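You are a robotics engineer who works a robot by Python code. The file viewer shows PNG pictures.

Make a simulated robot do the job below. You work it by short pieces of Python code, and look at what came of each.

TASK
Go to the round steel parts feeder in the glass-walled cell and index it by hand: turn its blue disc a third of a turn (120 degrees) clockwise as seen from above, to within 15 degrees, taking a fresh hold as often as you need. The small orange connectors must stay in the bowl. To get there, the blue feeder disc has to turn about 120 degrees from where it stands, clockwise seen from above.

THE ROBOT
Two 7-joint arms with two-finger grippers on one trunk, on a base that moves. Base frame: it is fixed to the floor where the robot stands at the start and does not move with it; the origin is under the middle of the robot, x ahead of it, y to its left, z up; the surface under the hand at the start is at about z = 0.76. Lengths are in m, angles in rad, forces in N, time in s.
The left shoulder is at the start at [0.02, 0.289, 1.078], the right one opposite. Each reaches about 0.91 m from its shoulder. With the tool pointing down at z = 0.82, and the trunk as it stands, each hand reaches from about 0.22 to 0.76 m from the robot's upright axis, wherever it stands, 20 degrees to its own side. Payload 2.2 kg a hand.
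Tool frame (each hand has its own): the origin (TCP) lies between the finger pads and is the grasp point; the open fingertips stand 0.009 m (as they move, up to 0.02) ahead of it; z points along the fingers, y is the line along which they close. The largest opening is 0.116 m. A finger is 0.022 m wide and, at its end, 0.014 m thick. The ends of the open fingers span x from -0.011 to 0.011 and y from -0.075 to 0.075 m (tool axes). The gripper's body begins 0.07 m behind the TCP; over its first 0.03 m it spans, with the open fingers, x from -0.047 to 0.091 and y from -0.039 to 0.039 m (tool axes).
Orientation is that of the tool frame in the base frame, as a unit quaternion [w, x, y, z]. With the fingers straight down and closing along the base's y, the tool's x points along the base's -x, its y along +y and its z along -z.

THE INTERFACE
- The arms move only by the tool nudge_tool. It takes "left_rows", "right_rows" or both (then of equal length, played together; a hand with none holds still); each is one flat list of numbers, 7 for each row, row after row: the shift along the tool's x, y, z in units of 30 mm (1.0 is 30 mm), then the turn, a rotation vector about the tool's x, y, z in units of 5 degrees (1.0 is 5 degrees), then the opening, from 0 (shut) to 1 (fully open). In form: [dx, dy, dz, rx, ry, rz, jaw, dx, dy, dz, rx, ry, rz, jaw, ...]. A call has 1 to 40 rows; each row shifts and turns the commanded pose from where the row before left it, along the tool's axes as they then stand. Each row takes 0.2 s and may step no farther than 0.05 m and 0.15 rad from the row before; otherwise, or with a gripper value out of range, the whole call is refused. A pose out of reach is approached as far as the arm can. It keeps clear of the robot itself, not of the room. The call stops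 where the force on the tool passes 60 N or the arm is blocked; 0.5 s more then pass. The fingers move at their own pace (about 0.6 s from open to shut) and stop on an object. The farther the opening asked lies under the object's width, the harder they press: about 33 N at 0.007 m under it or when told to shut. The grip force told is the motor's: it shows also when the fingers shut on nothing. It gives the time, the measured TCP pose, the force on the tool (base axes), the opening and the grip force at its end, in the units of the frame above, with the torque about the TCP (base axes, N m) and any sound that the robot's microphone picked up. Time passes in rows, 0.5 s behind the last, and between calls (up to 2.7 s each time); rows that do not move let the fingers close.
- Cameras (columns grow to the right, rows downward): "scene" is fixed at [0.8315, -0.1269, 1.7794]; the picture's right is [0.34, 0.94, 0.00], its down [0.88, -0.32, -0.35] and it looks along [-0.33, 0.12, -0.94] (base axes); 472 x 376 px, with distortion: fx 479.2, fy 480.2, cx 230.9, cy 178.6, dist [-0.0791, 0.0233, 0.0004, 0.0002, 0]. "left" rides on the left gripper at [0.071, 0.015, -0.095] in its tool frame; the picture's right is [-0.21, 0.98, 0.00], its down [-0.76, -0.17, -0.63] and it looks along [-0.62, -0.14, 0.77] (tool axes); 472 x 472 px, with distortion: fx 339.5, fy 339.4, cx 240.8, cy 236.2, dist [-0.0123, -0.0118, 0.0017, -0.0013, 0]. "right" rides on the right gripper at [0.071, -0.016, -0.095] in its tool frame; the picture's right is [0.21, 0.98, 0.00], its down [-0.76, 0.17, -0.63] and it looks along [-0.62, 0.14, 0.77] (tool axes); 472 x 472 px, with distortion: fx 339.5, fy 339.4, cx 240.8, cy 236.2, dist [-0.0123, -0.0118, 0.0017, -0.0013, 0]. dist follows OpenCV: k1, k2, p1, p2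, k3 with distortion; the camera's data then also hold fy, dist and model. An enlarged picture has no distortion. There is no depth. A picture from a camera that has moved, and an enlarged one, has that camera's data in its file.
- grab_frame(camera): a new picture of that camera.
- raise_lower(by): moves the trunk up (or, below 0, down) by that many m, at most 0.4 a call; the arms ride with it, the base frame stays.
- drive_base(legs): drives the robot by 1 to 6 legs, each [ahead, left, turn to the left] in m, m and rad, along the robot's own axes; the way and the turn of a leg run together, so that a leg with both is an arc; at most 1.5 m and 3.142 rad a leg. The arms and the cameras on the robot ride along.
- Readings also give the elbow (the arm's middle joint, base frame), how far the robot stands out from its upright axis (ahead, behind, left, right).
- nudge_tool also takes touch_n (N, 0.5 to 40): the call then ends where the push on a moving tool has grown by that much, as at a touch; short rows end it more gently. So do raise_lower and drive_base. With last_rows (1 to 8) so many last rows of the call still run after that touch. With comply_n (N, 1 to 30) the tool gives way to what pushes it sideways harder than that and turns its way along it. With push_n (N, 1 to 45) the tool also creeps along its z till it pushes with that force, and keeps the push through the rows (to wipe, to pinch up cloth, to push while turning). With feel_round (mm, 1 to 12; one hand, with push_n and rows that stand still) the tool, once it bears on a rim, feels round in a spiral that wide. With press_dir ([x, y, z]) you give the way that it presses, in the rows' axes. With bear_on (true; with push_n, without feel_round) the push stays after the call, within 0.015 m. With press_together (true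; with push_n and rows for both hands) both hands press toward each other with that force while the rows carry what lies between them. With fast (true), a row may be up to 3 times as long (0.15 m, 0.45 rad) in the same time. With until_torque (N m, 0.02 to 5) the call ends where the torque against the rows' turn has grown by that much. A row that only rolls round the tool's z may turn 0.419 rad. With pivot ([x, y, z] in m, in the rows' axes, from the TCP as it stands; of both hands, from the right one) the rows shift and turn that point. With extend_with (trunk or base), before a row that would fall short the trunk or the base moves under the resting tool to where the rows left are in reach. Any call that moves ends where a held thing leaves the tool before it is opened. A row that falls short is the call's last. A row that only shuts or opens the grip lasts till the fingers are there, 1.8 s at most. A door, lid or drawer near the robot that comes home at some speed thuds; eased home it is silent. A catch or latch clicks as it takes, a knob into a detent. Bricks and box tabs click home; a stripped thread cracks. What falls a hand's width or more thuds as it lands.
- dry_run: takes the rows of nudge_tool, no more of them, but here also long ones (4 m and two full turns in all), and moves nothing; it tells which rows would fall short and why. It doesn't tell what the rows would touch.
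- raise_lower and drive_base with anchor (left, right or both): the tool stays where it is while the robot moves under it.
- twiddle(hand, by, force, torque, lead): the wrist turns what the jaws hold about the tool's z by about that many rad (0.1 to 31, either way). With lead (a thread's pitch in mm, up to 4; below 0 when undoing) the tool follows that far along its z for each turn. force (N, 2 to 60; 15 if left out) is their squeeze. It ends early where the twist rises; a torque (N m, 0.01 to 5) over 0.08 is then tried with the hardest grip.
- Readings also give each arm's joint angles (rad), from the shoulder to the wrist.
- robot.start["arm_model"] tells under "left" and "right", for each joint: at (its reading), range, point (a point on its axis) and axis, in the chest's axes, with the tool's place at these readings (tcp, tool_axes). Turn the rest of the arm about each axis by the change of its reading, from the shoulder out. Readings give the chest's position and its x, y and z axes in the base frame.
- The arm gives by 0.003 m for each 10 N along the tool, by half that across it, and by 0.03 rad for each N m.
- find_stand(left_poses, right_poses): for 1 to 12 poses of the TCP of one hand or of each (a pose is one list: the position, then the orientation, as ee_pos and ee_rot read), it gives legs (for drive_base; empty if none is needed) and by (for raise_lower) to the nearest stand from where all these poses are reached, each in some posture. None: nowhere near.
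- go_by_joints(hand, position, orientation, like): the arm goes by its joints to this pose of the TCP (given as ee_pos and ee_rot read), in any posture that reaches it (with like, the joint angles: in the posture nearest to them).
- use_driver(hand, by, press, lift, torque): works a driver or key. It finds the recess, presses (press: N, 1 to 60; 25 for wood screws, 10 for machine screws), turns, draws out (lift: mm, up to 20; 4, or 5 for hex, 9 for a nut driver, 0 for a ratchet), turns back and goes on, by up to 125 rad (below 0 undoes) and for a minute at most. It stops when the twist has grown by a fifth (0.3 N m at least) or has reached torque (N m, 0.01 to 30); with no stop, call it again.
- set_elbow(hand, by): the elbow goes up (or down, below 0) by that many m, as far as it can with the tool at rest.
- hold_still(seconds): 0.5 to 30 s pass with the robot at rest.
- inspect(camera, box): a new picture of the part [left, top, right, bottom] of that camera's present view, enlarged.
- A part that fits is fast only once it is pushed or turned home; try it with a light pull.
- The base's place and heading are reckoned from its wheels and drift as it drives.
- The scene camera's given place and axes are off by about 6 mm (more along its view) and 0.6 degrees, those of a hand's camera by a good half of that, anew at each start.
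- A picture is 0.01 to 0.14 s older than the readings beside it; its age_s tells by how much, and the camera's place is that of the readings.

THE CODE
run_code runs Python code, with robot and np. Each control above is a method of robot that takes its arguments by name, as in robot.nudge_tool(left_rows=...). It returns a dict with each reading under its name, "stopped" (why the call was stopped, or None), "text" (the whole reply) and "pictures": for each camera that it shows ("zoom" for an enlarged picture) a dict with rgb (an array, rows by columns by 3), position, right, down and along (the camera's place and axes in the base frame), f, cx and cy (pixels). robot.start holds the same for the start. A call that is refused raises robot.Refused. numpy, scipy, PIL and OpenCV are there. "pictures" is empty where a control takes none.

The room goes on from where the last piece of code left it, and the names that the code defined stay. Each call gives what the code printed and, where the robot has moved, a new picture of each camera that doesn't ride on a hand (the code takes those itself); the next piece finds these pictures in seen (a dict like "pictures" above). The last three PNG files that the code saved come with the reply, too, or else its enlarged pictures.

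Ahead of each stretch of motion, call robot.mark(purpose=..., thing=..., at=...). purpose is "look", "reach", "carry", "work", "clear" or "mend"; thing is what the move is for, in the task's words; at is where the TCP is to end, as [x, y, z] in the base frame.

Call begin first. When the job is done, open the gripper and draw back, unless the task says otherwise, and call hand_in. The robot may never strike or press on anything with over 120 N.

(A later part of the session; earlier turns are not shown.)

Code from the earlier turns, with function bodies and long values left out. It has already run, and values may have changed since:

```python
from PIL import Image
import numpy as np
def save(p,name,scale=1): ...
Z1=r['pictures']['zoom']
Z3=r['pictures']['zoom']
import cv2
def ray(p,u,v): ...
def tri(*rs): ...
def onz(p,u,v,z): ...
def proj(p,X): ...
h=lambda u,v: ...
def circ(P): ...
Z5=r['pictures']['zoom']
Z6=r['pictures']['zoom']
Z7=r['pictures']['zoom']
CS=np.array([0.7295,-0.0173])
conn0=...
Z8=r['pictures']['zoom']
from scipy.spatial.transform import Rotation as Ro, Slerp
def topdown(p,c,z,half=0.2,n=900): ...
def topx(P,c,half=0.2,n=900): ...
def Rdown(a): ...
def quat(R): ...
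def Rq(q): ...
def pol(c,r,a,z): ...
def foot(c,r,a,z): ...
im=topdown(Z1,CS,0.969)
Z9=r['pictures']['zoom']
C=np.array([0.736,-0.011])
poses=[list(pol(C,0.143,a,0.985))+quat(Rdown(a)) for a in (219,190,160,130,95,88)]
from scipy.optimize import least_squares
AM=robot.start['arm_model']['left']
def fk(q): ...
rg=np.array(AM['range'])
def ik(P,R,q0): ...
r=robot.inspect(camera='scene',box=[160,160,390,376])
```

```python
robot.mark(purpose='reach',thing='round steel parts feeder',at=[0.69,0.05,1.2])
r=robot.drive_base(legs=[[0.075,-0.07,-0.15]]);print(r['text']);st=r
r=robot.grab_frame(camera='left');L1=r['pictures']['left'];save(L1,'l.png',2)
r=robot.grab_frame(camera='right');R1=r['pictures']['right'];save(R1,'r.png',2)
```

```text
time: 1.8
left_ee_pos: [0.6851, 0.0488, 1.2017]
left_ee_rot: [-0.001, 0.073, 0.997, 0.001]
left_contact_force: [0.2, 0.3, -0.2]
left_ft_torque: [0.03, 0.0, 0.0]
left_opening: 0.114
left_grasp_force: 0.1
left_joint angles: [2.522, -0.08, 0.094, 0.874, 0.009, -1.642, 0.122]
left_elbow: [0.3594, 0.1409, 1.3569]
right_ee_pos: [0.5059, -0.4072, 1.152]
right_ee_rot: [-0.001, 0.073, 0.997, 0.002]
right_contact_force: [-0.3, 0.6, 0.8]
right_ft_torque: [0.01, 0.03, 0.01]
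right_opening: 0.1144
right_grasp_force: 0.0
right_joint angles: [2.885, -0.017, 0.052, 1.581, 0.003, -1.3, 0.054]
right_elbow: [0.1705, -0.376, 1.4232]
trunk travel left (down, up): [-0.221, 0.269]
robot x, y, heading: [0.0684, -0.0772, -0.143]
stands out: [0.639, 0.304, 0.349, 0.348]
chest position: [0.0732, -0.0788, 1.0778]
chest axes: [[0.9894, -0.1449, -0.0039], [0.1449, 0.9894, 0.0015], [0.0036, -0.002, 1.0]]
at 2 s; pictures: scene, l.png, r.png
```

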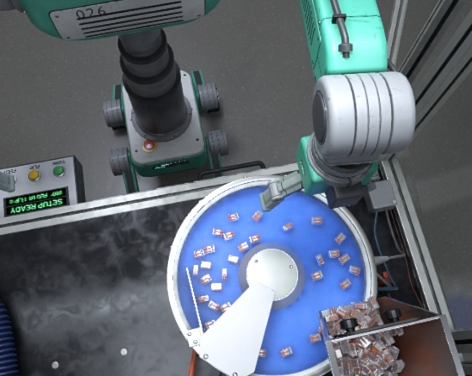

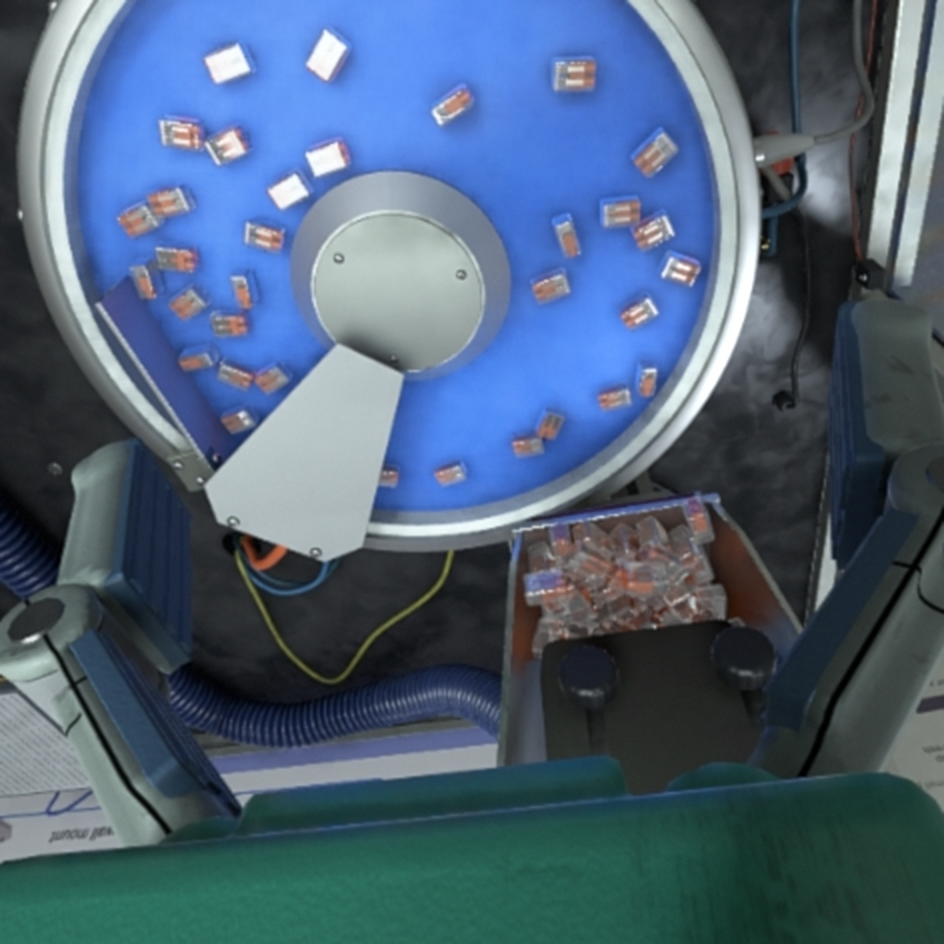

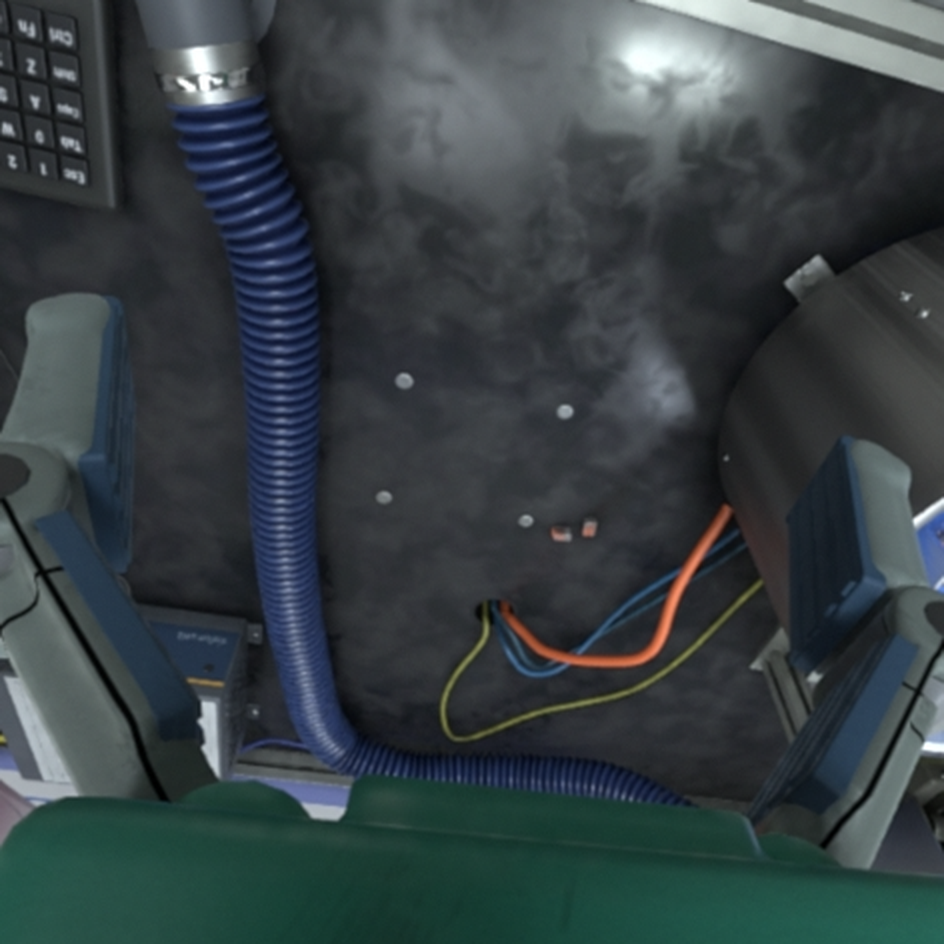

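```python
r=robot.inspect(camera='left',box=[135,75,265,205]);Z10=r['pictures']['zoom'];save(Z10,'z10.png',2)
r=robot.inspect(camera='left',box=[0,0,180,180]);Z11=r['pictures']['zoom'];save(Z11,'z11.png',2)
print('screw',tri(ray(L1,*h(461,274)),ray(Z3,*h(424,583))))
for a,b in [((574,75),(592,343)),((452,105),(403,359)),((327,55),(202,269)),((655,153),(728,452)),((681,269),(786,599)),((550,287),(585,600)),((450,473),(447,830))]:
    print(tri(ray(L1,*h(*a)),ray(Z3,*h(*b))))
for z in (0.98,0.985,0.99):
    print(z,circ([onz(L1,*h(*a),z) for a in [(461,274),(339,258),(394,358)]]))
```

```text
screw (array([0.7377, 0.0191, 0.9809]), [0.0005, 0.0005])
(array([0.6785, 0.0945, 0.9647]), [0.0006, 0.0006])
(array([0.6705, 0.0418, 0.9675]), [0.0006, 0.0006])
(array([ 0.6347, -0.0002,  0.9644]), [0.0006, 0.0006])
(array([0.7216, 0.1203, 0.965 ]), [0.0006, 0.0006])
(array([0.7799, 0.1209, 0.9659]), [0.0004, 0.0004])
(array([0.7664, 0.0564, 0.9652]), [0.0007, 0.0007])
(array([ 0.8609, -0.0379,  0.9666]), [0.0009, 0.0009])
0.98 (array([ 0.7383, -0.0149]), np.float64(0.03366184839094889), np.float64(4.926614671774132e-15))
0.985 (array([ 0.7364, -0.0135]), np.float64(0.03312617289141509), np.float64(3.733124920302089e-15))
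0.99 (array([ 0.7345, -0.0121]), np.float64(0.03259049739187328), np.float64(6.63358257213531e-15))
at 2 s; pictures: z10.png, z11.png
```

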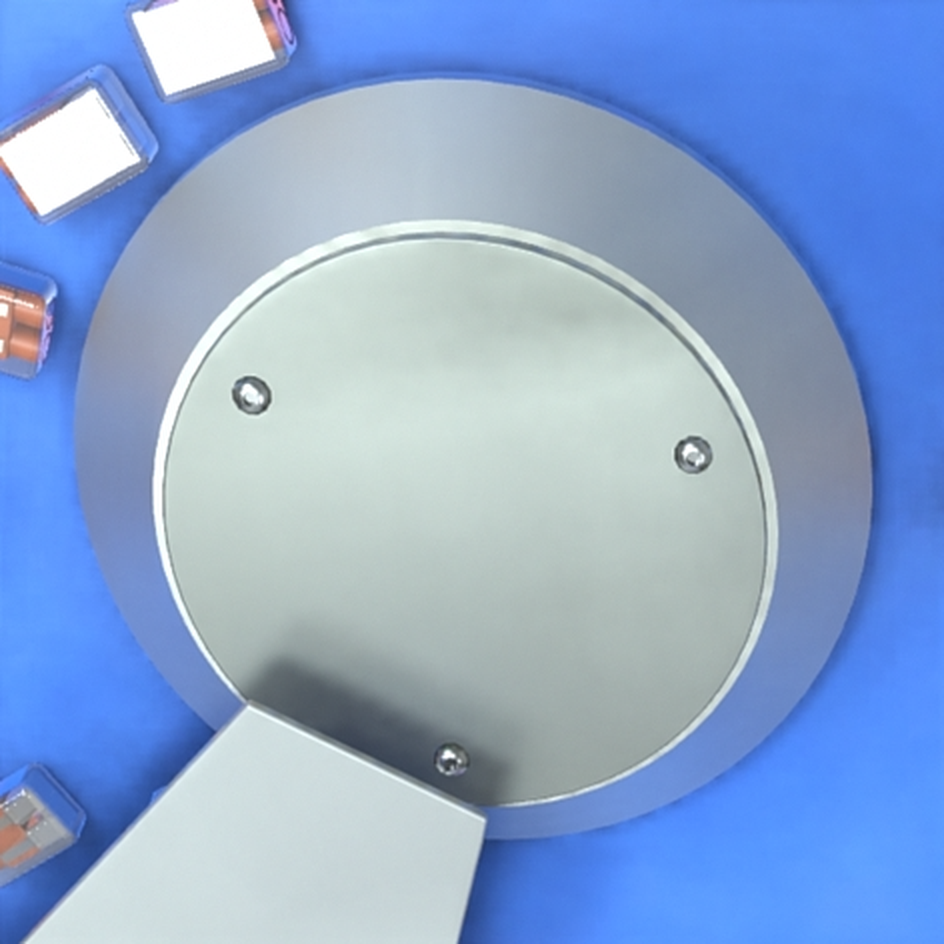

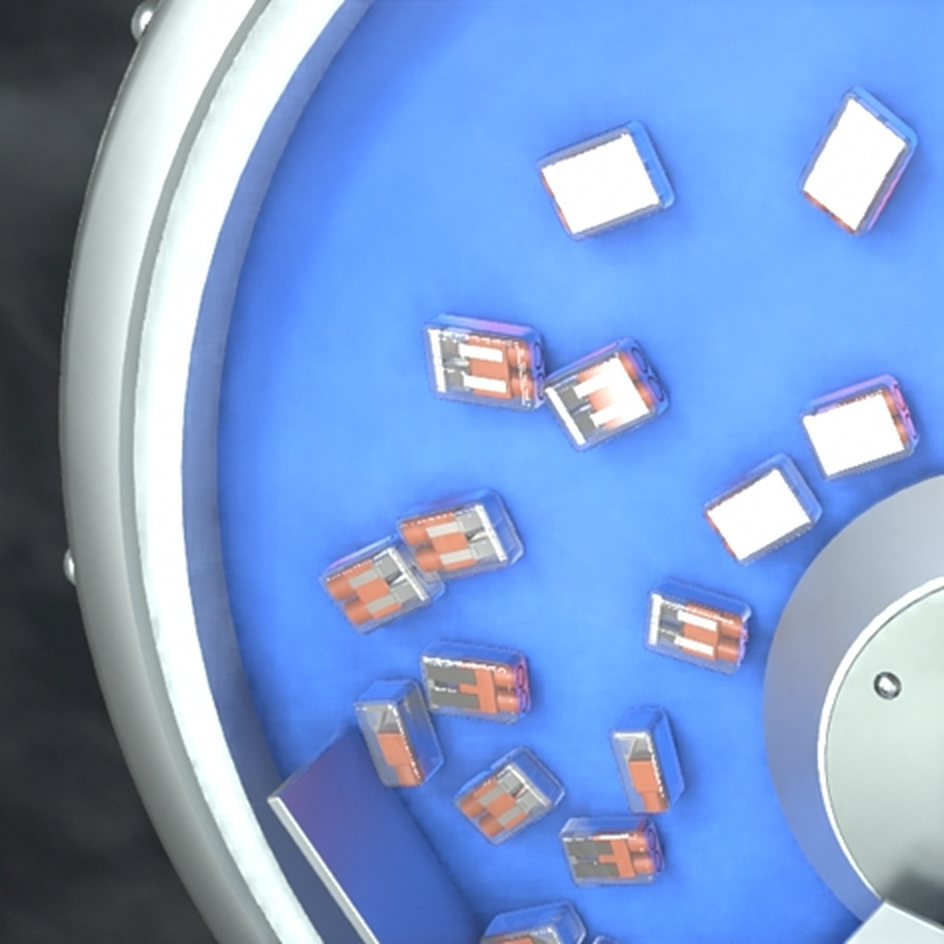

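```python
scr=[(251,395),(693,454),(451,759)]
C,_,_=circ([onz(Z10,*h(*a),0.981) for a in scr]);print(C)
print('screw angles',[np.degrees(np.arctan2(*(onz(Z10,*h(*a),0.981)[:2]-C)[::-1]))%360 for a in scr])
print('rim foot',[np.linalg.norm(onz(Z11,*h(*a),0.961)[:2]-C) for a in [(218,450),(250,235),(240,670)]])
for z in (.968,.972,.976):print('rim top',z,circ([onz(L1,*h(*a),z) for a in [(78,170),(128,0),(632,0),(712,220),(400,522),(640,432)]]))
def rows_from(poses,P0,R0,jaws):
    out=[];P,R=np.array(P0,float),R0
    for (Pn,Rn),j in zip(poses,jaws):
        out+=list(R.T@(Pn-P)/0.03)+list(np.degrees(Ro.from_matrix(R.T@Rn).as_rotvec())/5)+[j];P,R=Pn,Rn
    return [float(x) for x in out]
def line(P0,R0,P1,R1,n):
    sl=Slerp([0,1],Ro.from_matrix([R0,R1]));t=np.arange(1,n+1)/n;s=t*t*(3-2*t)
    return [(np.array(P0)+(P1-np.array(P0))*k,sl(k).as_matrix()) for k in s]
P0=np.array(st['left_ee_pos']);Rc=Rq(st['left_ee_rot'])
P1=pol(C,0.143,219,1.015);Rt=Rdown(219)
rows=rows_from(line(P0,Rc,P1,Rt,11),P0,Rc,[0]*11)
d=robot.dry_run(left_rows=rows);print(d['text'])
allp=[(P1,Rt)]+[(pol(C,0.143,a,0.978),Rdown(a)) for a in np.arange(219,88,-5)]
print(robot.dry_run(left_rows=rows_from(allp,P0,Rc,[0]*len(allp)))['text'])
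```

```text
[ 0.7384 -0.0148]
screw angles [np.float64(211.21782956641462), np.float64(91.29938541770433), np.float64(331.11382294391996)]
rim foot [np.float64(0.15794013540080812), np.float64(0.15797594745825674), np.float64(0.159251592735016)]
rim top 0.968 (array([ 0.7412, -0.0156]), np.float64(0.1588946810190754), np.float64(0.0033747526269178596))
rim top 0.972 (array([ 0.7397, -0.0145]), np.float64(0.156946248388554), np.float64(0.0033333700073355788))
rim top 0.976 (array([ 0.7382, -0.0134]), np.float64(0.1549978157580324), np.float64(0.0032919873877542416))
every row is in reach
every row is in reach
at 2 s; pictures: scene
```

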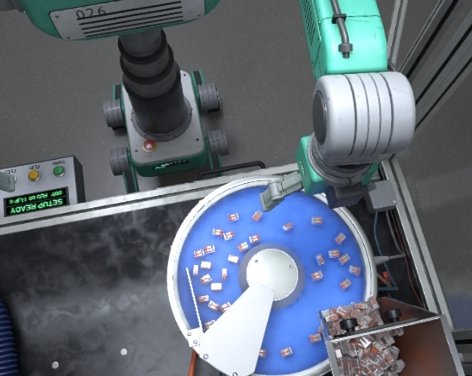

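```python
P1=pol(C,0.141,219,1.015)
rows=rows_from(line(P0,Rc,P1,Rt,11),P0,Rc,[0]*11)
robot.mark(purpose='reach',thing='blue feeder disc',at=[float(x) for x in pol(C,0.141,219,0.98)])
st=robot.nudge_tool(left_rows=rows);print(st['text'])
r=robot.grab_frame(camera='left');L2=r['pictures']['left'];save(L2,'l.png',2)
im=topdown(L2,C,0.965)
cv2.polylines(im,[topx(foot(C,0.141,219,0.965),C).round().astype(np.int32)],True,(255,255,0),1)
cv2.circle(im,(450,450),int(0.158/0.4*899),(255,0,0),1);cv2.circle(im,(450,450),int(0.056/0.4*899),(255,0,0),1)
Image.fromarray(im).save('top1.png')
```

```text
time: 5.2
left_ee_pos: [0.6293, -0.1007, 1.0163]
left_ee_rot: [-0.002, -0.333, 0.943, -0.001]
left_contact_force: [-0.1, 1.0, 0.9]
left_ft_torque: [-0.04, -0.02, -0.04]
left_opening: 0.0002
left_grasp_force: 26.2
left_joint angles: [2.463, -0.23, 0.36, 1.281, -0.056, -1.148, 1.269]
left_elbow: [0.3577, 0.0779, 1.3331]
right_ee_pos: [0.5053, -0.4076, 1.1528]
right_ee_rot: [-0.001, 0.073, 0.997, 0.002]
right_contact_force: [-0.4, 0.2, -0.4]
right_ft_torque: [0.01, -0.03, 0.0]
right_opening: 0.1144
right_grasp_force: 0.1
right_joint angles: [2.883, -0.017, 0.052, 1.583, 0.003, -1.299, 0.054]
right_elbow: [0.1705, -0.374, 1.4235]
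left joints allow a turn about the tool's z of: [4.887, -0.349]
trunk travel left (down, up): [-0.221, 0.269]
robot x, y, heading: [0.0684, -0.077, -0.143]
stands out: [0.611, 0.304, 0.356, 0.348]
chest position: [0.0739, -0.0783, 1.078]
chest axes: [[0.9895, -0.1448, -0.0038], [0.1448, 0.9895, 0.0011], [0.0036, -0.0016, 1.0]]
at 5 s; pictures: scene, l.png, top1.png
```

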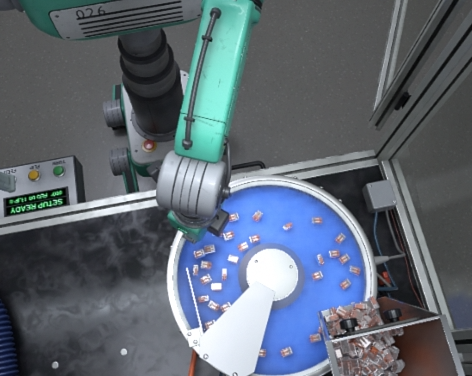

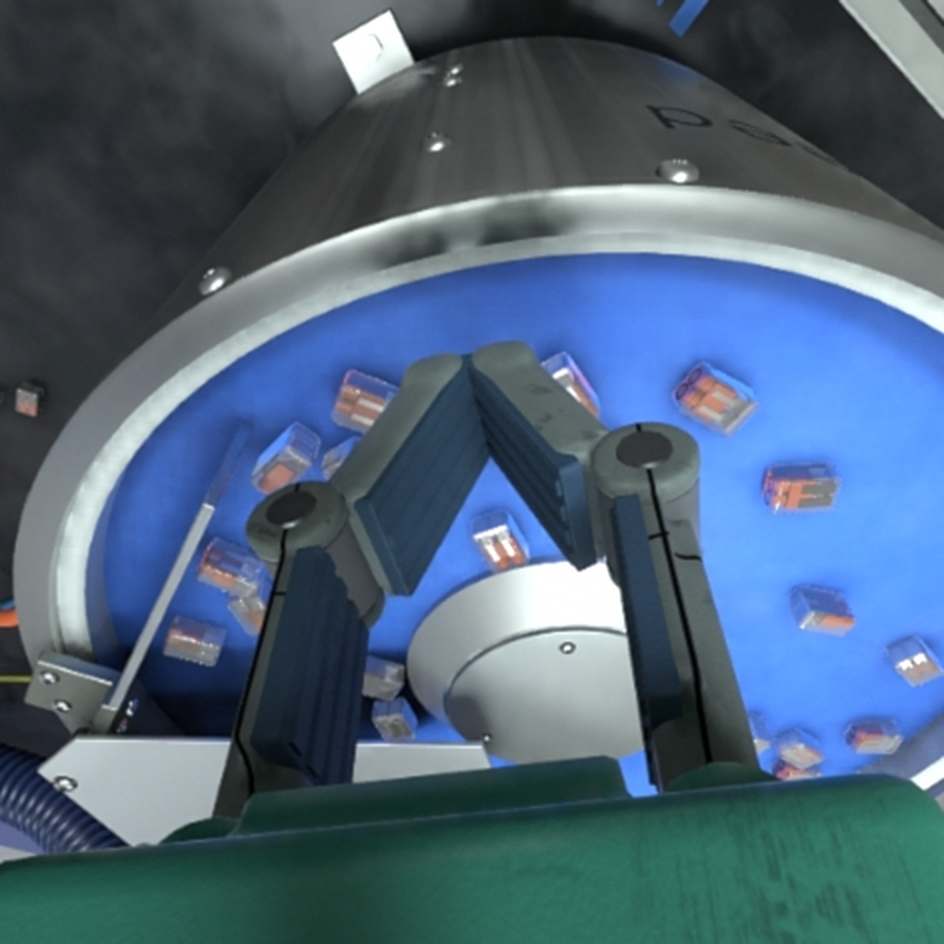

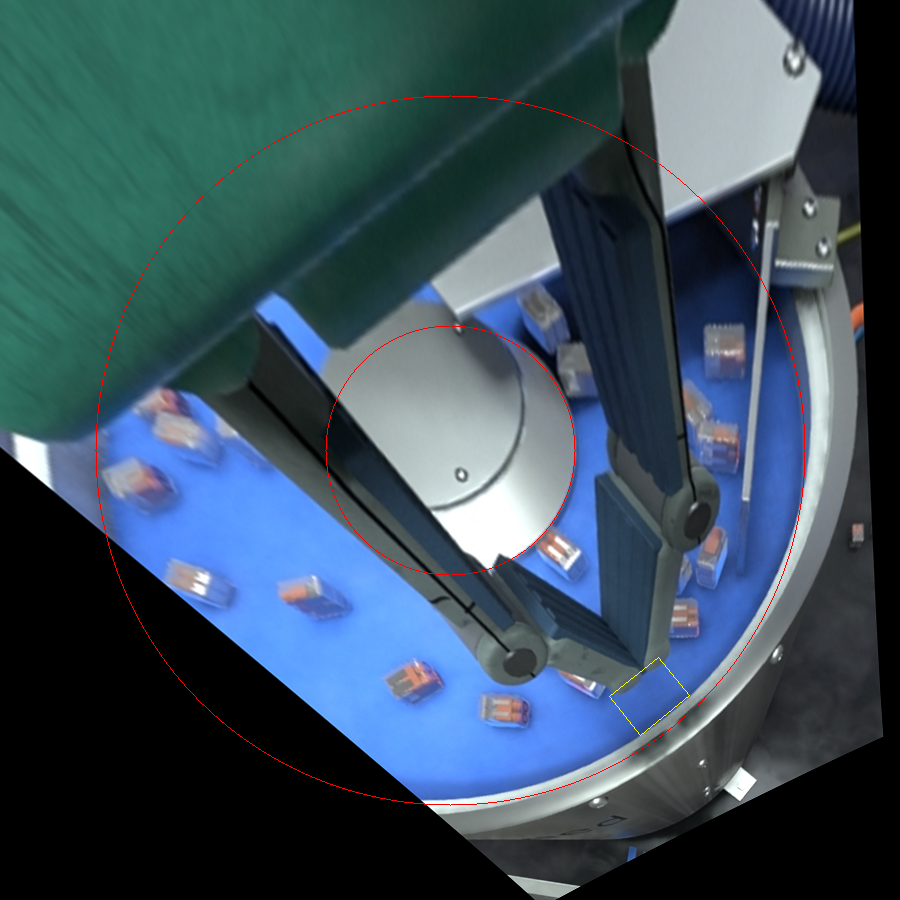

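```python
r=robot.inspect(camera='left',box=[140,90,340,290]);Z12=r['pictures']['zoom'];save(Z12,'z12.png',2)
r=robot.inspect(camera='left',box=[190,260,330,400]);Z13=r['pictures']['zoom'];save(Z13,'z13.png',2)
print(tri(ray(L2,*h(567,648)),ray(Z10,*h(251,395))),onz(Z10,*h(251,395),0.981))
print(tri(ray(L2,*h(487,738)),ray(Z10,*h(451,759))),onz(Z10,*h(451,759),0.981))
print(tri(ray(L2,*h(65,783)),ray(L1,*h(233,521))))
for a,b in [((715,398),(230,63)),((801,487),(327,55)),((821,610),(452,105)),((500,540),(265,237))]:
    print(tri(ray(L2,*h(*a)),ray(L1,*h(*b))))
print('rim screw',tri(ray(L2,*h(213,282)),ray(Z11,*h(70,568))),tri(ray(L2,*h(679,172)),ray(Z11,*h(142,20))))
Pm=np.array(st['left_ee_pos']);print(np.linalg.norm(Pm[:2]-C),np.degrees(np.arctan2(*(Pm[:2]-C)[::-1]))%360)
print(Rq(st['left_ee_rot']).T@(L2['position']-Pm))
```

```text
(array([ 0.7095, -0.0323,  0.981 ]), [0.0, 0.0]) [ 0.7095 -0.0323  0.981 ]
(array([ 0.7677, -0.0309,  0.9811]), [0.0002, 0.0002]) [ 0.7679 -0.0311  0.981 ]
(array([ 0.8218, -0.159 ,  1.0025]), [0.0002, 0.0002])
(array([ 0.6218, -0.0397,  0.9657]), [0.0001, 0.0001])
(array([ 0.634 , -0.0001,  0.9665]), [0.0, 0.0])
(array([0.6699, 0.0415, 0.9682]), [0.0001, 0.0001])
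(array([ 0.691 , -0.0655,  0.9658]), [0.0005, 0.0005])
rim screw (array([ 0.6381, -0.1574,  0.9824]), [0.0003, 0.0003]) (array([ 0.5796, -0.0869,  0.9822]), [0.0, 0.0])
0.1388742195284806 218.23133216753152
[ 0.0714  0.0148 -0.0942]
at 5 s; pictures: z12.png, z13.png
```

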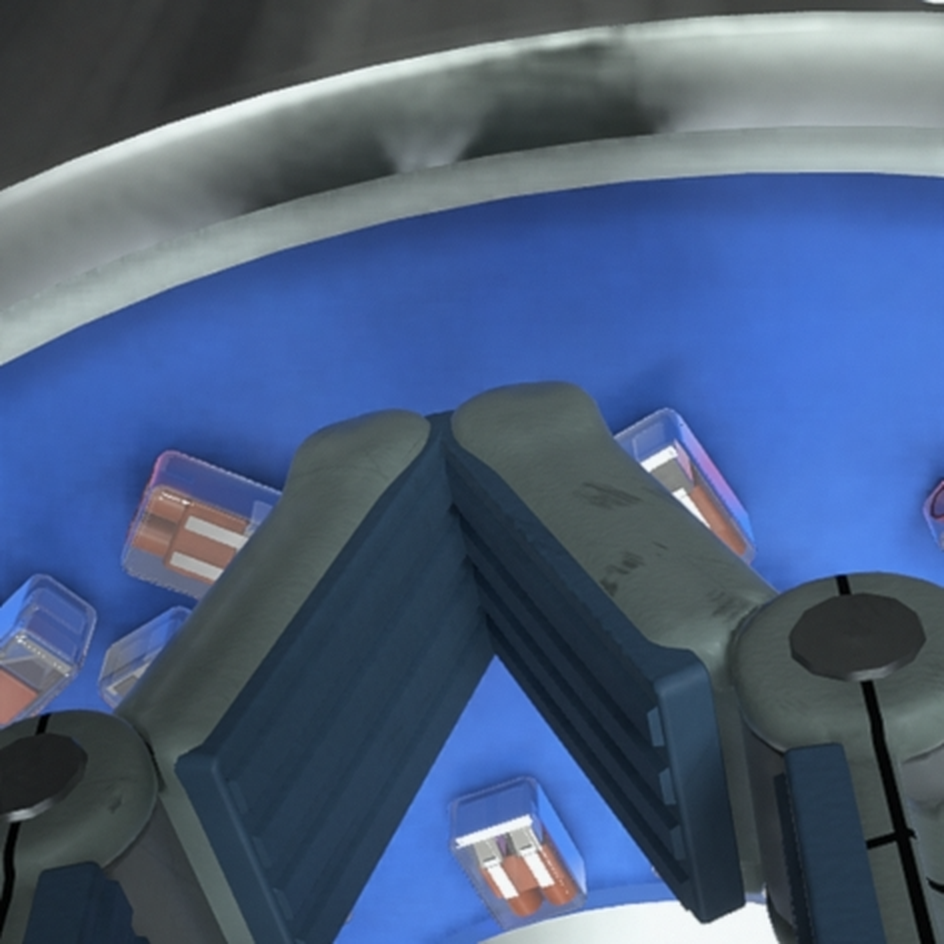

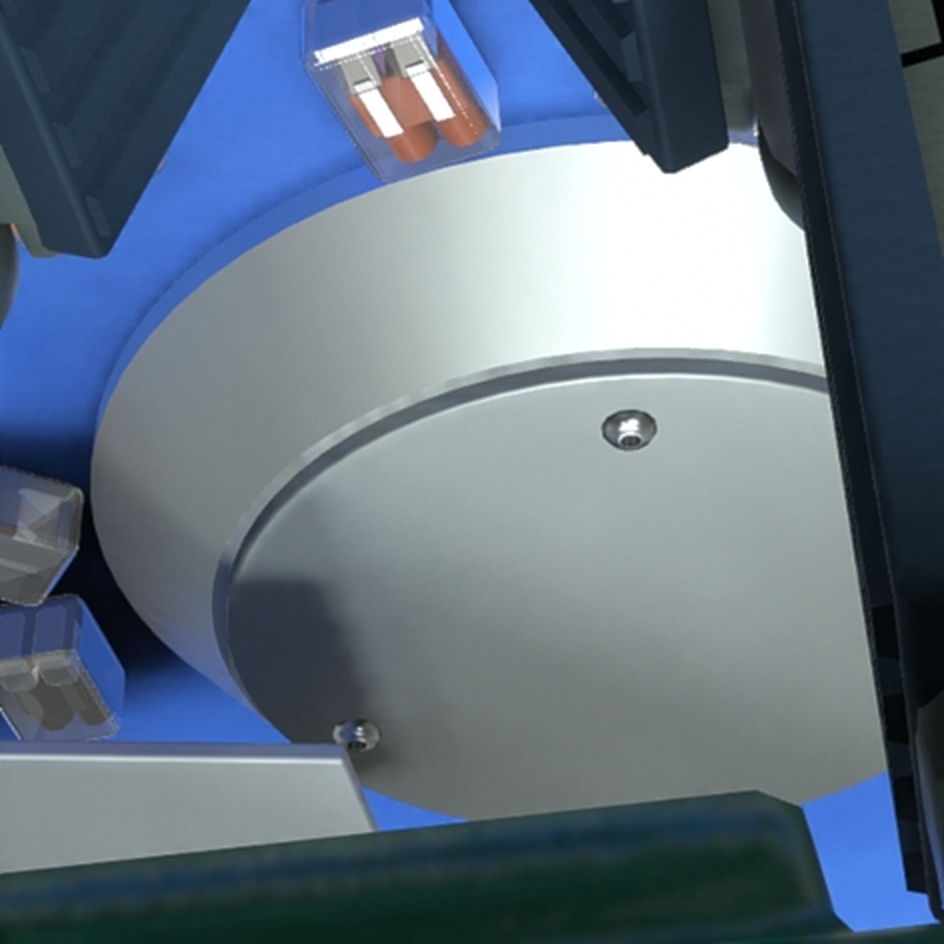

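```python
Rm=Rq(st['left_ee_rot'])
def tool_on(p,uv,ax,val,P=None,R=None):
    o,d=ray(p,*uv);o=Rm.T@(o-Pm);d=Rm.T@d;return o+d*(val-o[ax])/d[ax]
print(tool_on(Z12,h(443,415),0,0.011),tool_on(Z12,h(497,655),0,-0.011),tool_on(Z12,h(305,440),0,0.011),tool_on(Z12,h(590,392),0,0.011))
print(tool_on(Z12,h(857,637),0,0.013),tool_on(Z12,h(20,775),0,0.013))
im=topdown(Z11,C,0.967)
cv2.polylines(im,[topx(foot(C,0.141,219.5,0.965),C).round().astype(np.int32)],True,(255,255,0),1)
cv2.circle(im,(450,450),int(0.158/0.4*899),(255,0,0),1)
Image.fromarray(im[550:850,500:800]).resize((900,900),Image.LANCZOS).save('top1.png')
```

```text
[ 0.011  -0.0011  0.0168] [-0.011  -0.0014  0.0137] [ 0.011  -0.0124  0.0171] [0.011  0.0106 0.0159]
[ 0.013   0.0243 -0.0218] [ 0.013  -0.0268 -0.0214]
at 5 s; pictures: top1.png
```

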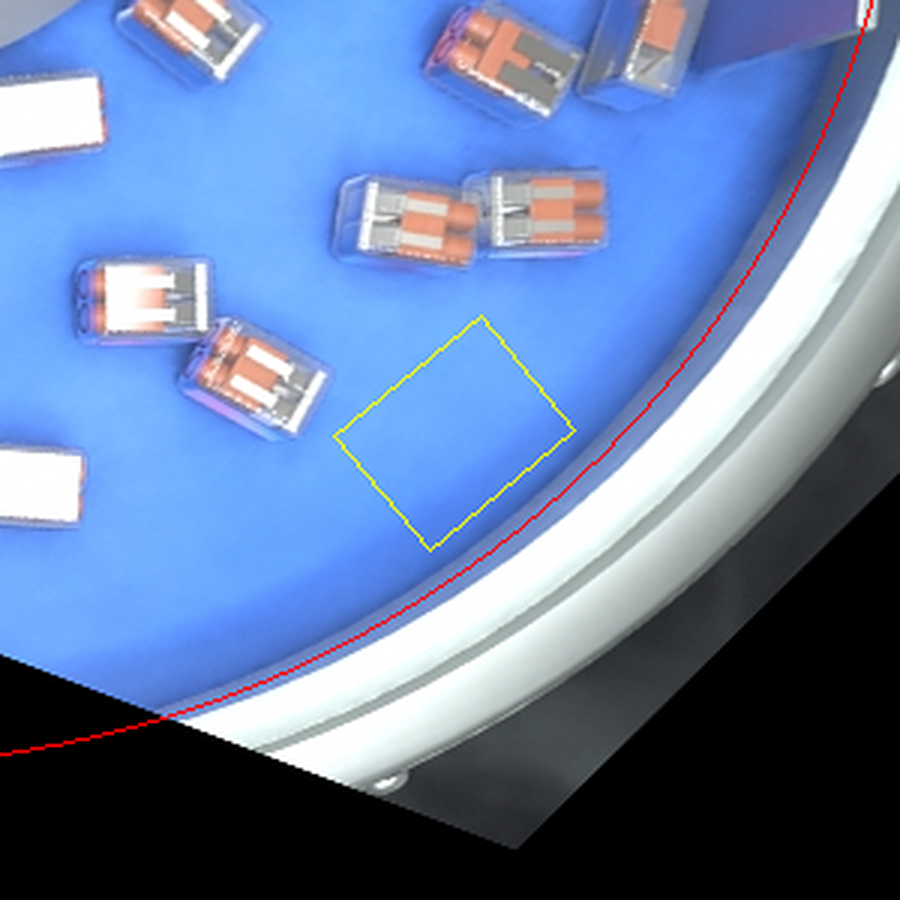

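```python
RAD=0.1412;A0=220.0
zs=[1.005,0.995,0.988,0.984,0.981,0.979,0.977,0.975,0.973,0.971]
rows=rows_from([(pol(C,RAD,A0,z),Rdown(A0)) for z in zs],Pm,Rm,[0]*len(zs))
robot.mark(purpose='reach',thing='blue feeder disc',at=[float(x) for x in pol(C,RAD,A0,0.977)])
st=robot.nudge_tool(left_rows=rows,touch_n=4)
def rep(st):
    P=np.array(st['left_ee_pos']);R=Rq(st['left_ee_rot'])
    print(st['stopped'],P,'r',np.linalg.norm(P[:2]-C).round(4),'a',(np.degrees(np.arctan2(*(P[:2]-C)[::-1]))%360).round(1),'yaw',(np.degrees(np.arctan2(R[1,0],R[0,0]))%360).round(1),'z',R[:,2],'F tool',R.T@st['left_contact_force'],st['left_ft_torque'],st['left_elbow'],st['left_opening'])
print(st['text'][:300]);rep(st)
r=robot.grab_frame(camera='left');L3=r['pictures']['left'];save(L3,'l.png',2)
```

```text
time: 7.6
left_ee_pos: [0.6301, -0.1053, 0.9823]
left_ee_rot: [0.002, -0.342, 0.94, 0.001]
left_contact_force: [0.3, -0.3, 2.3]
left_ft_torque: [-0.01, 0.01, 0.01]
left_opening: 0.0002
left_grasp_force: 27.0
left_joint angles: [2.409, -0.222, 0.396, 1.302, -0.127, -1.086, 1.34]
left_elbow: [0.3711, 
stopped in row 7 (left hand): the force on the tool changed by as much as was asked; the commanded pose now lies on the row's line, as far along as the tool got [ 0.6301 -0.1053  0.9823] r 0.1412 a 219.9 yaw 220.0 z [ 0.0031  0.0032 -1.    ] F tool [-0.0473 -0.4215 -2.3   ] [-0.01, 0.01, 0.01] [0.3711, 0.0779, 1.3198] 0.0002
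at 8 s; pictures: scene, l.png
```

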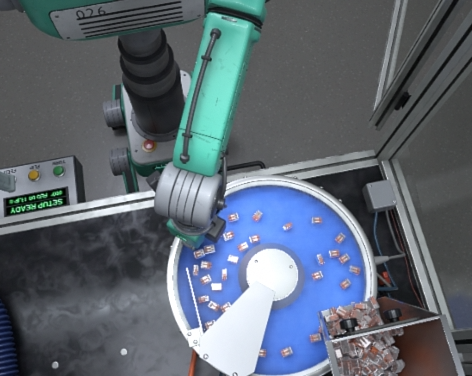

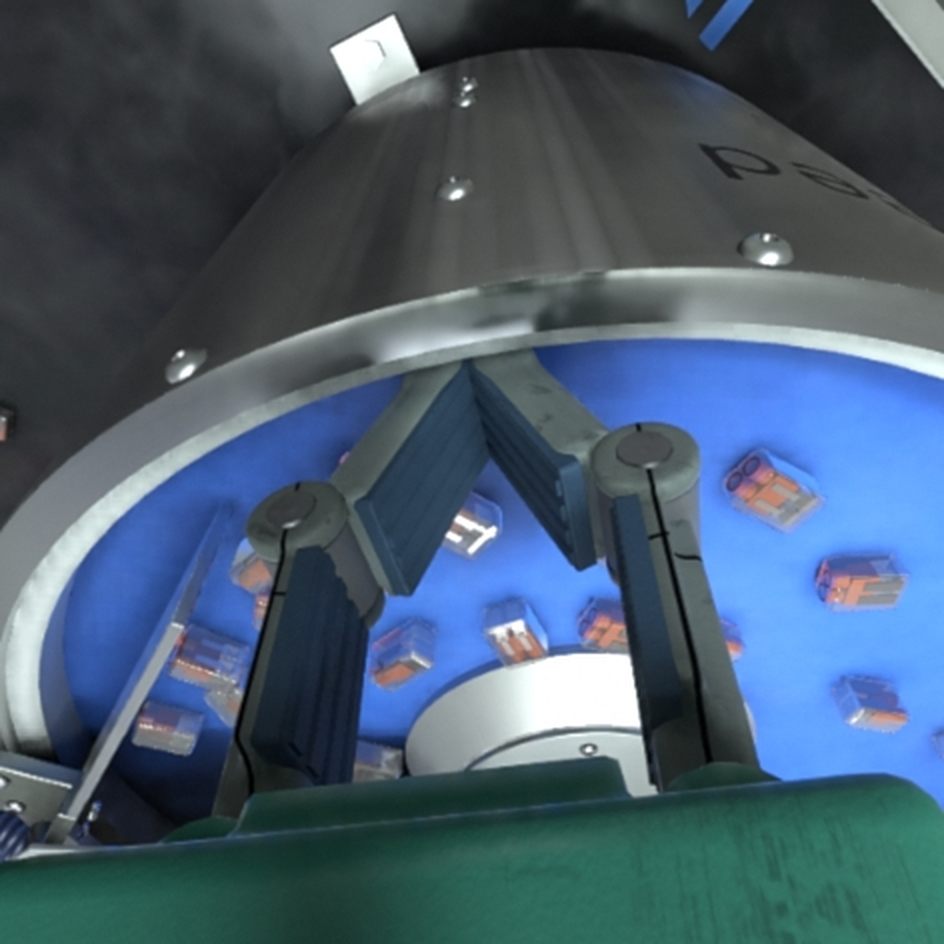

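```python
def arc_rows(a0,steps,z,r0=RAD,r1=RAD):
    an=a0-np.cumsum(steps);rr=np.linspace(r0,r1,len(an)+1)[1:]
    return rows_from([(pol(C,r_,a,z),Rdown(a)) for a,r_ in zip(an,rr)],pol(C,r0,a0,z),Rdown(a0),[0]*len(an))
robot.mark(purpose='work',thing='blue feeder disc',at=[float(x) for x in pol(C,RAD,100,0.982)])
st=robot.nudge_tool(left_rows=arc_rows(A0,[1,2,3,3,3,3,3,3,3,3,2,1],0.982),push_n=9)
print(st['text'][-600:]);rep(st)
r=robot.grab_frame(camera='left');L4=r['pictures']['left'];save(L4,'l.png',2)
r=robot.inspect(camera='scene',box=[160,160,390,376]);Za=r['pictures']['zoom'];save(Za,'za.png',2)
r=robot.inspect(camera='scene',box=[0,150,90,225]);Image.fromarray(r['pictures']['zoom']['rgb'][::-1,::-1].astype(np.uint8)).save('disp.png')
```

```text
t_ee_rot: [-0.001, 0.073, 0.997, 0.002]
right_contact_force: [-0.4, 0.0, 0.4]
right_ft_torque: [-0.02, 0.0, -0.02]
right_opening: 0.1144
right_grasp_force: 0.0
right_joint angles: [2.882, -0.017, 0.052, 1.578, 0.003, -1.302, 0.054]
right_elbow: [0.1731, -0.3726, 1.4181]
left joints allow a turn about the tool's z of: [4.363, -1.396]
trunk travel left (down, up): [-0.221, 0.269]
robot x, y, heading: [0.0684, -0.077, -0.143]
stands out: [0.573, 0.304, 0.351, 0.348]
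chest position: [0.0723, -0.0786, 1.0779]
chest axes: [[0.9895, -0.1448, -0.0026], [0.1448, 0.9895, 0.0011], [0.0024, -0.0015, 1.0]]
None [ 0.5992 -0.0415  0.982 ] r 0.1417 a 190.9 yaw 190.0 z [ 0.0062 -0.0015 -1.    ] F tool [ 0.0001 -0.9286 -9.8979] [-0.02, 0.06, -0.04] [0.3632, 0.1484, 1.3526] 0.0002
at 10 s; pictures: scene, l.png, za.png, disp.png
```

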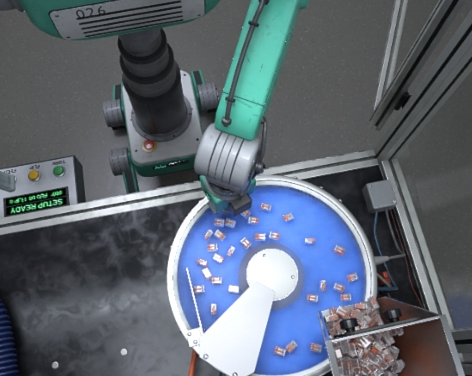

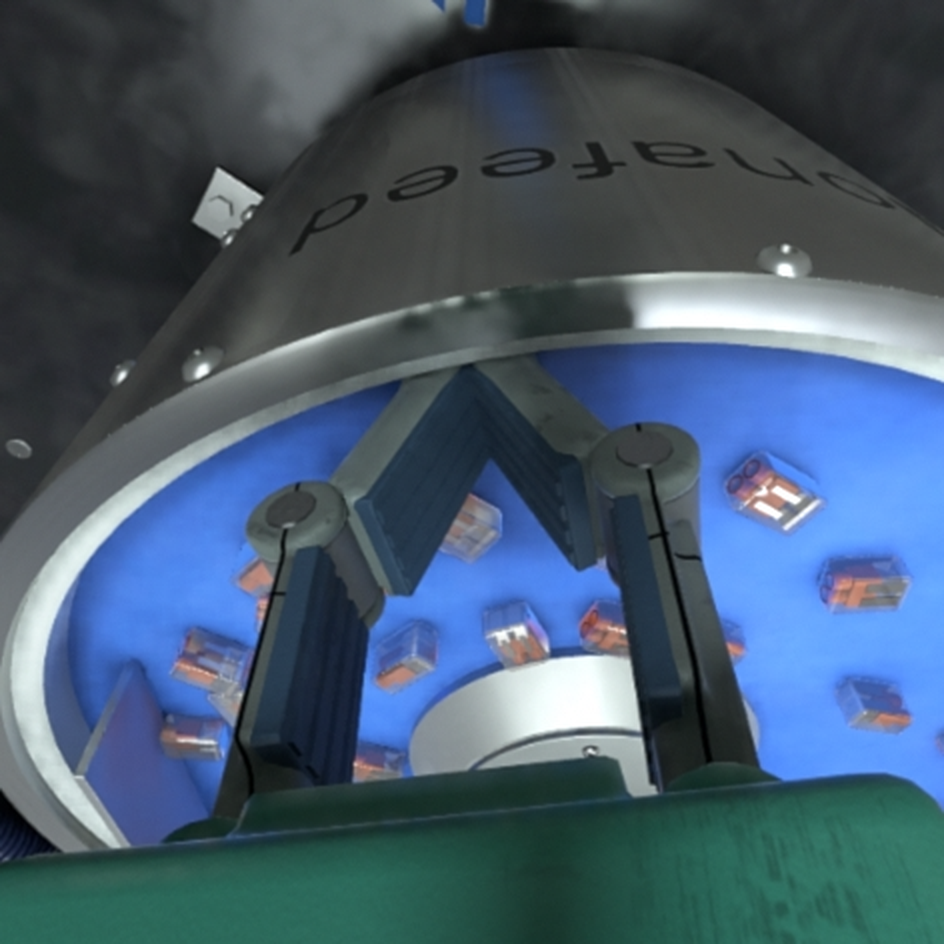

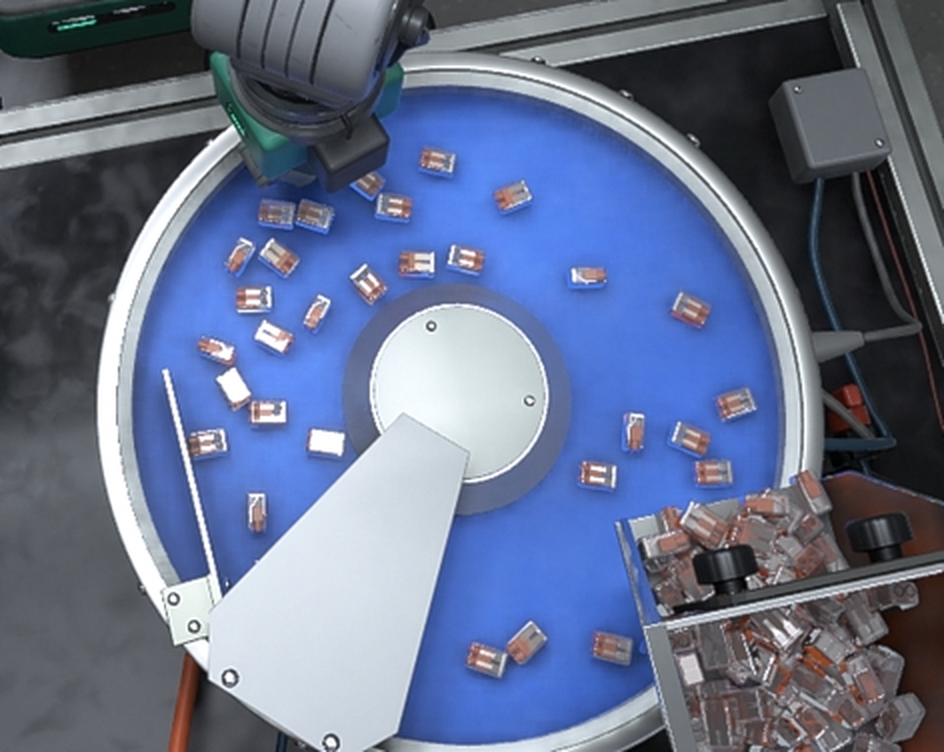

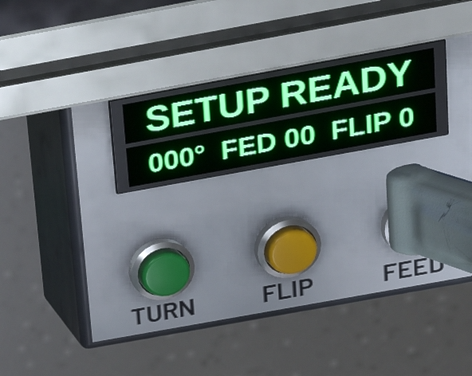

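```python
def ang(p,uv,z,c=CS):
    P=onz(p,*h(*uv),z)[:2]-c;return round(float(np.hypot(*P)),3),round(float(np.degrees(np.arctan2(P[1],P[0]))%360),1)
print([ang(Z1,a,0.985) for a in [(403,347),(524,366)]],[ang(Za,a,0.985) for a in [(431,326),(529,400)]])
print([ang(Z1,a,0.972) for a in [(511,227),(612,208)]],[ang(Za,a,0.972) for a in [(588,277),(691,309)]])
steps=[1,2,3]+[4]*19+[3.5,2.5,1.7,1]
print(sum(steps))
robot.mark(purpose='work',thing='blue feeder disc',at=[float(x) for x in pol(C,RAD,99.3,0.982)])
st=robot.nudge_tool(left_rows=arc_rows(190.0,steps,0.982),push_n=9)
rep(st)
r=robot.grab_frame(camera='left');L5=r['pictures']['left'];save(L5,'l.png',2)
r=robot.inspect(camera='scene',box=[160,160,390,376]);Zb=r['pictures']['zoom'];save(Zb,'za.png',2)
```

```text
[(0.034, 212.4), (0.034, 90.4)] [(0.034, 182.9), (0.033, 62.1)]
[(0.09, 140.8), (0.125, 119.4)] [(0.089, 111.3), (0.125, 90.0)]
90.7
None [0.7132 0.1252 0.9804] r 0.1422 a 100.2 yaw 99.7 z [ 0.0054  0.0033 -1.    ] F tool [ 1.9108 -0.9542 -7.2013] [0.03, 0.01, -0.03] [0.4273, 0.2885, 1.2778] 0.0002
at 16 s; pictures: scene, l.png, za.png
```

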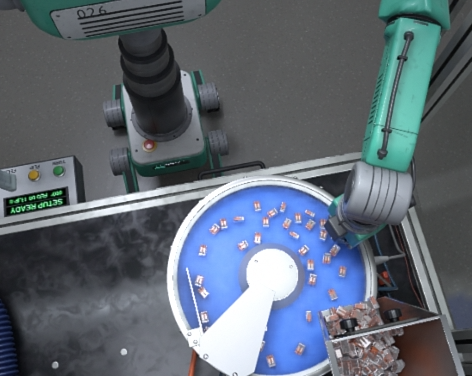

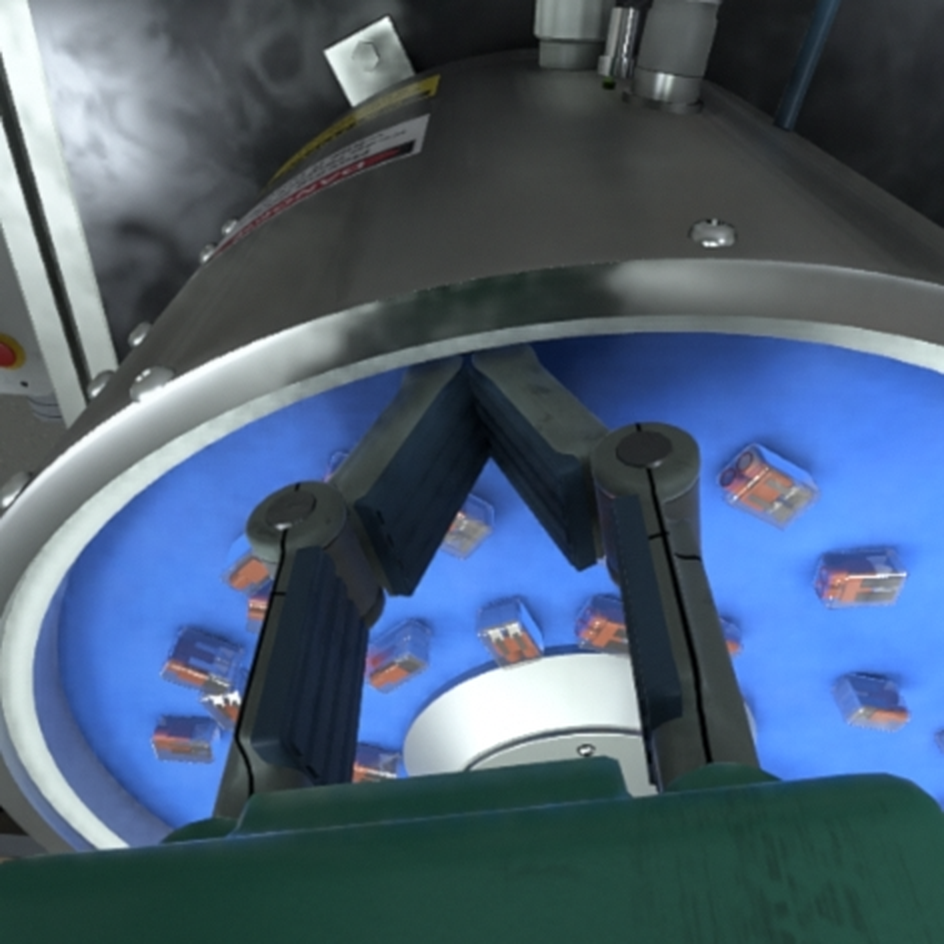

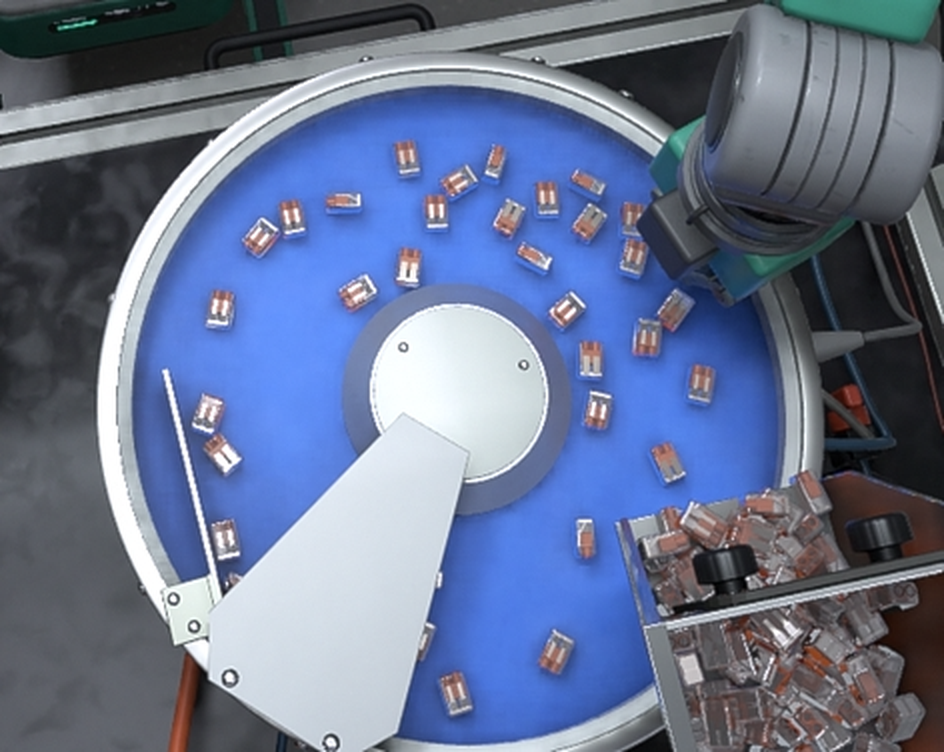

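```python
for a,b in [((511,227),(586,538)),((612,208),(556,652)),((408,191),(667,463)),((325,195),(701,384))]:
    print(ang(Z1,a,0.972),ang(Zb,b,0.972))
Pm=np.array(st['left_ee_pos']);Rm=Rq(st['left_ee_rot'])
Pe=np.array([0.56,0.04,1.17]);Re=Rdown(150)
Pa=Pm+[0,0,0.035];Pc=Pm+[0,-0.01,0.11]
poses=[(Pm+[0,0,0.005],Rm),(Pm+[0,0,0.017],Rm),(Pa,Rm)]
sl=Slerp([0,1],Ro.from_matrix([Rm,Re]))
for t in [0.13,0.27,0.41,0.54,0.66,0.77,0.87,0.95,1.0]:
    poses.append(((1-t)**2*Pa+2*t*(1-t)*Pc+t*t*Pe,sl(t).as_matrix()))
rows=rows_from(poses,Pm,Rm,[0,0,0,0,0,0.3,0.6,1,1,1,1,1])
d=robot.dry_run(left_rows=rows);print(d['text'])
if 'every row is in reach' in d['text']:
    robot.mark(purpose='clear',thing='blue feeder disc',at=[float(x) for x in Pe])
    st=robot.nudge_tool(left_rows=rows);rep(st);print(st['text'][:200])
r=robot.grab_frame(camera='left');L6=r['pictures']['left'];save(L6,'l.png',2)
r=robot.grab_frame(camera='right');save(r['pictures']['right'],'r.png',2)
r=robot.inspect(camera='scene',box=[160,160,390,376]);Zc=r['pictures']['zoom'];save(Zc,'za.png',2)
```

```text
(0.09, 140.8) (0.09, 21.2)
(0.125, 119.4) (0.126, 359.7)
(0.106, 172.3) (0.105, 52.0)
(0.12, 192.7) (0.12, 72.6)
every row is in reach
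None [0.5592 0.0373 1.1664] r 0.1866 a 163.8 yaw 149.5 z [ 0.003   0.0033 -1.    ] F tool [-0.0152 -0.2235  0.099 ] [-0.02, 0.0, 0.04] [0.2901, 0.2492, 1.4027] 0.114
time: 18.8
left_ee_pos: [0.5592, 0.0373, 1.1664]
left_ee_rot: [0.001, 0.263, 0.965, 0.002]
left_contact_force: [-0.1, -0.2, -0.1]
left_ft_torque: [-0.02, 0.0, 0.04]
left_opening: 0.114
left_grasp_forc
at 19 s; pictures: scene, l.png, r.png, za.png
```

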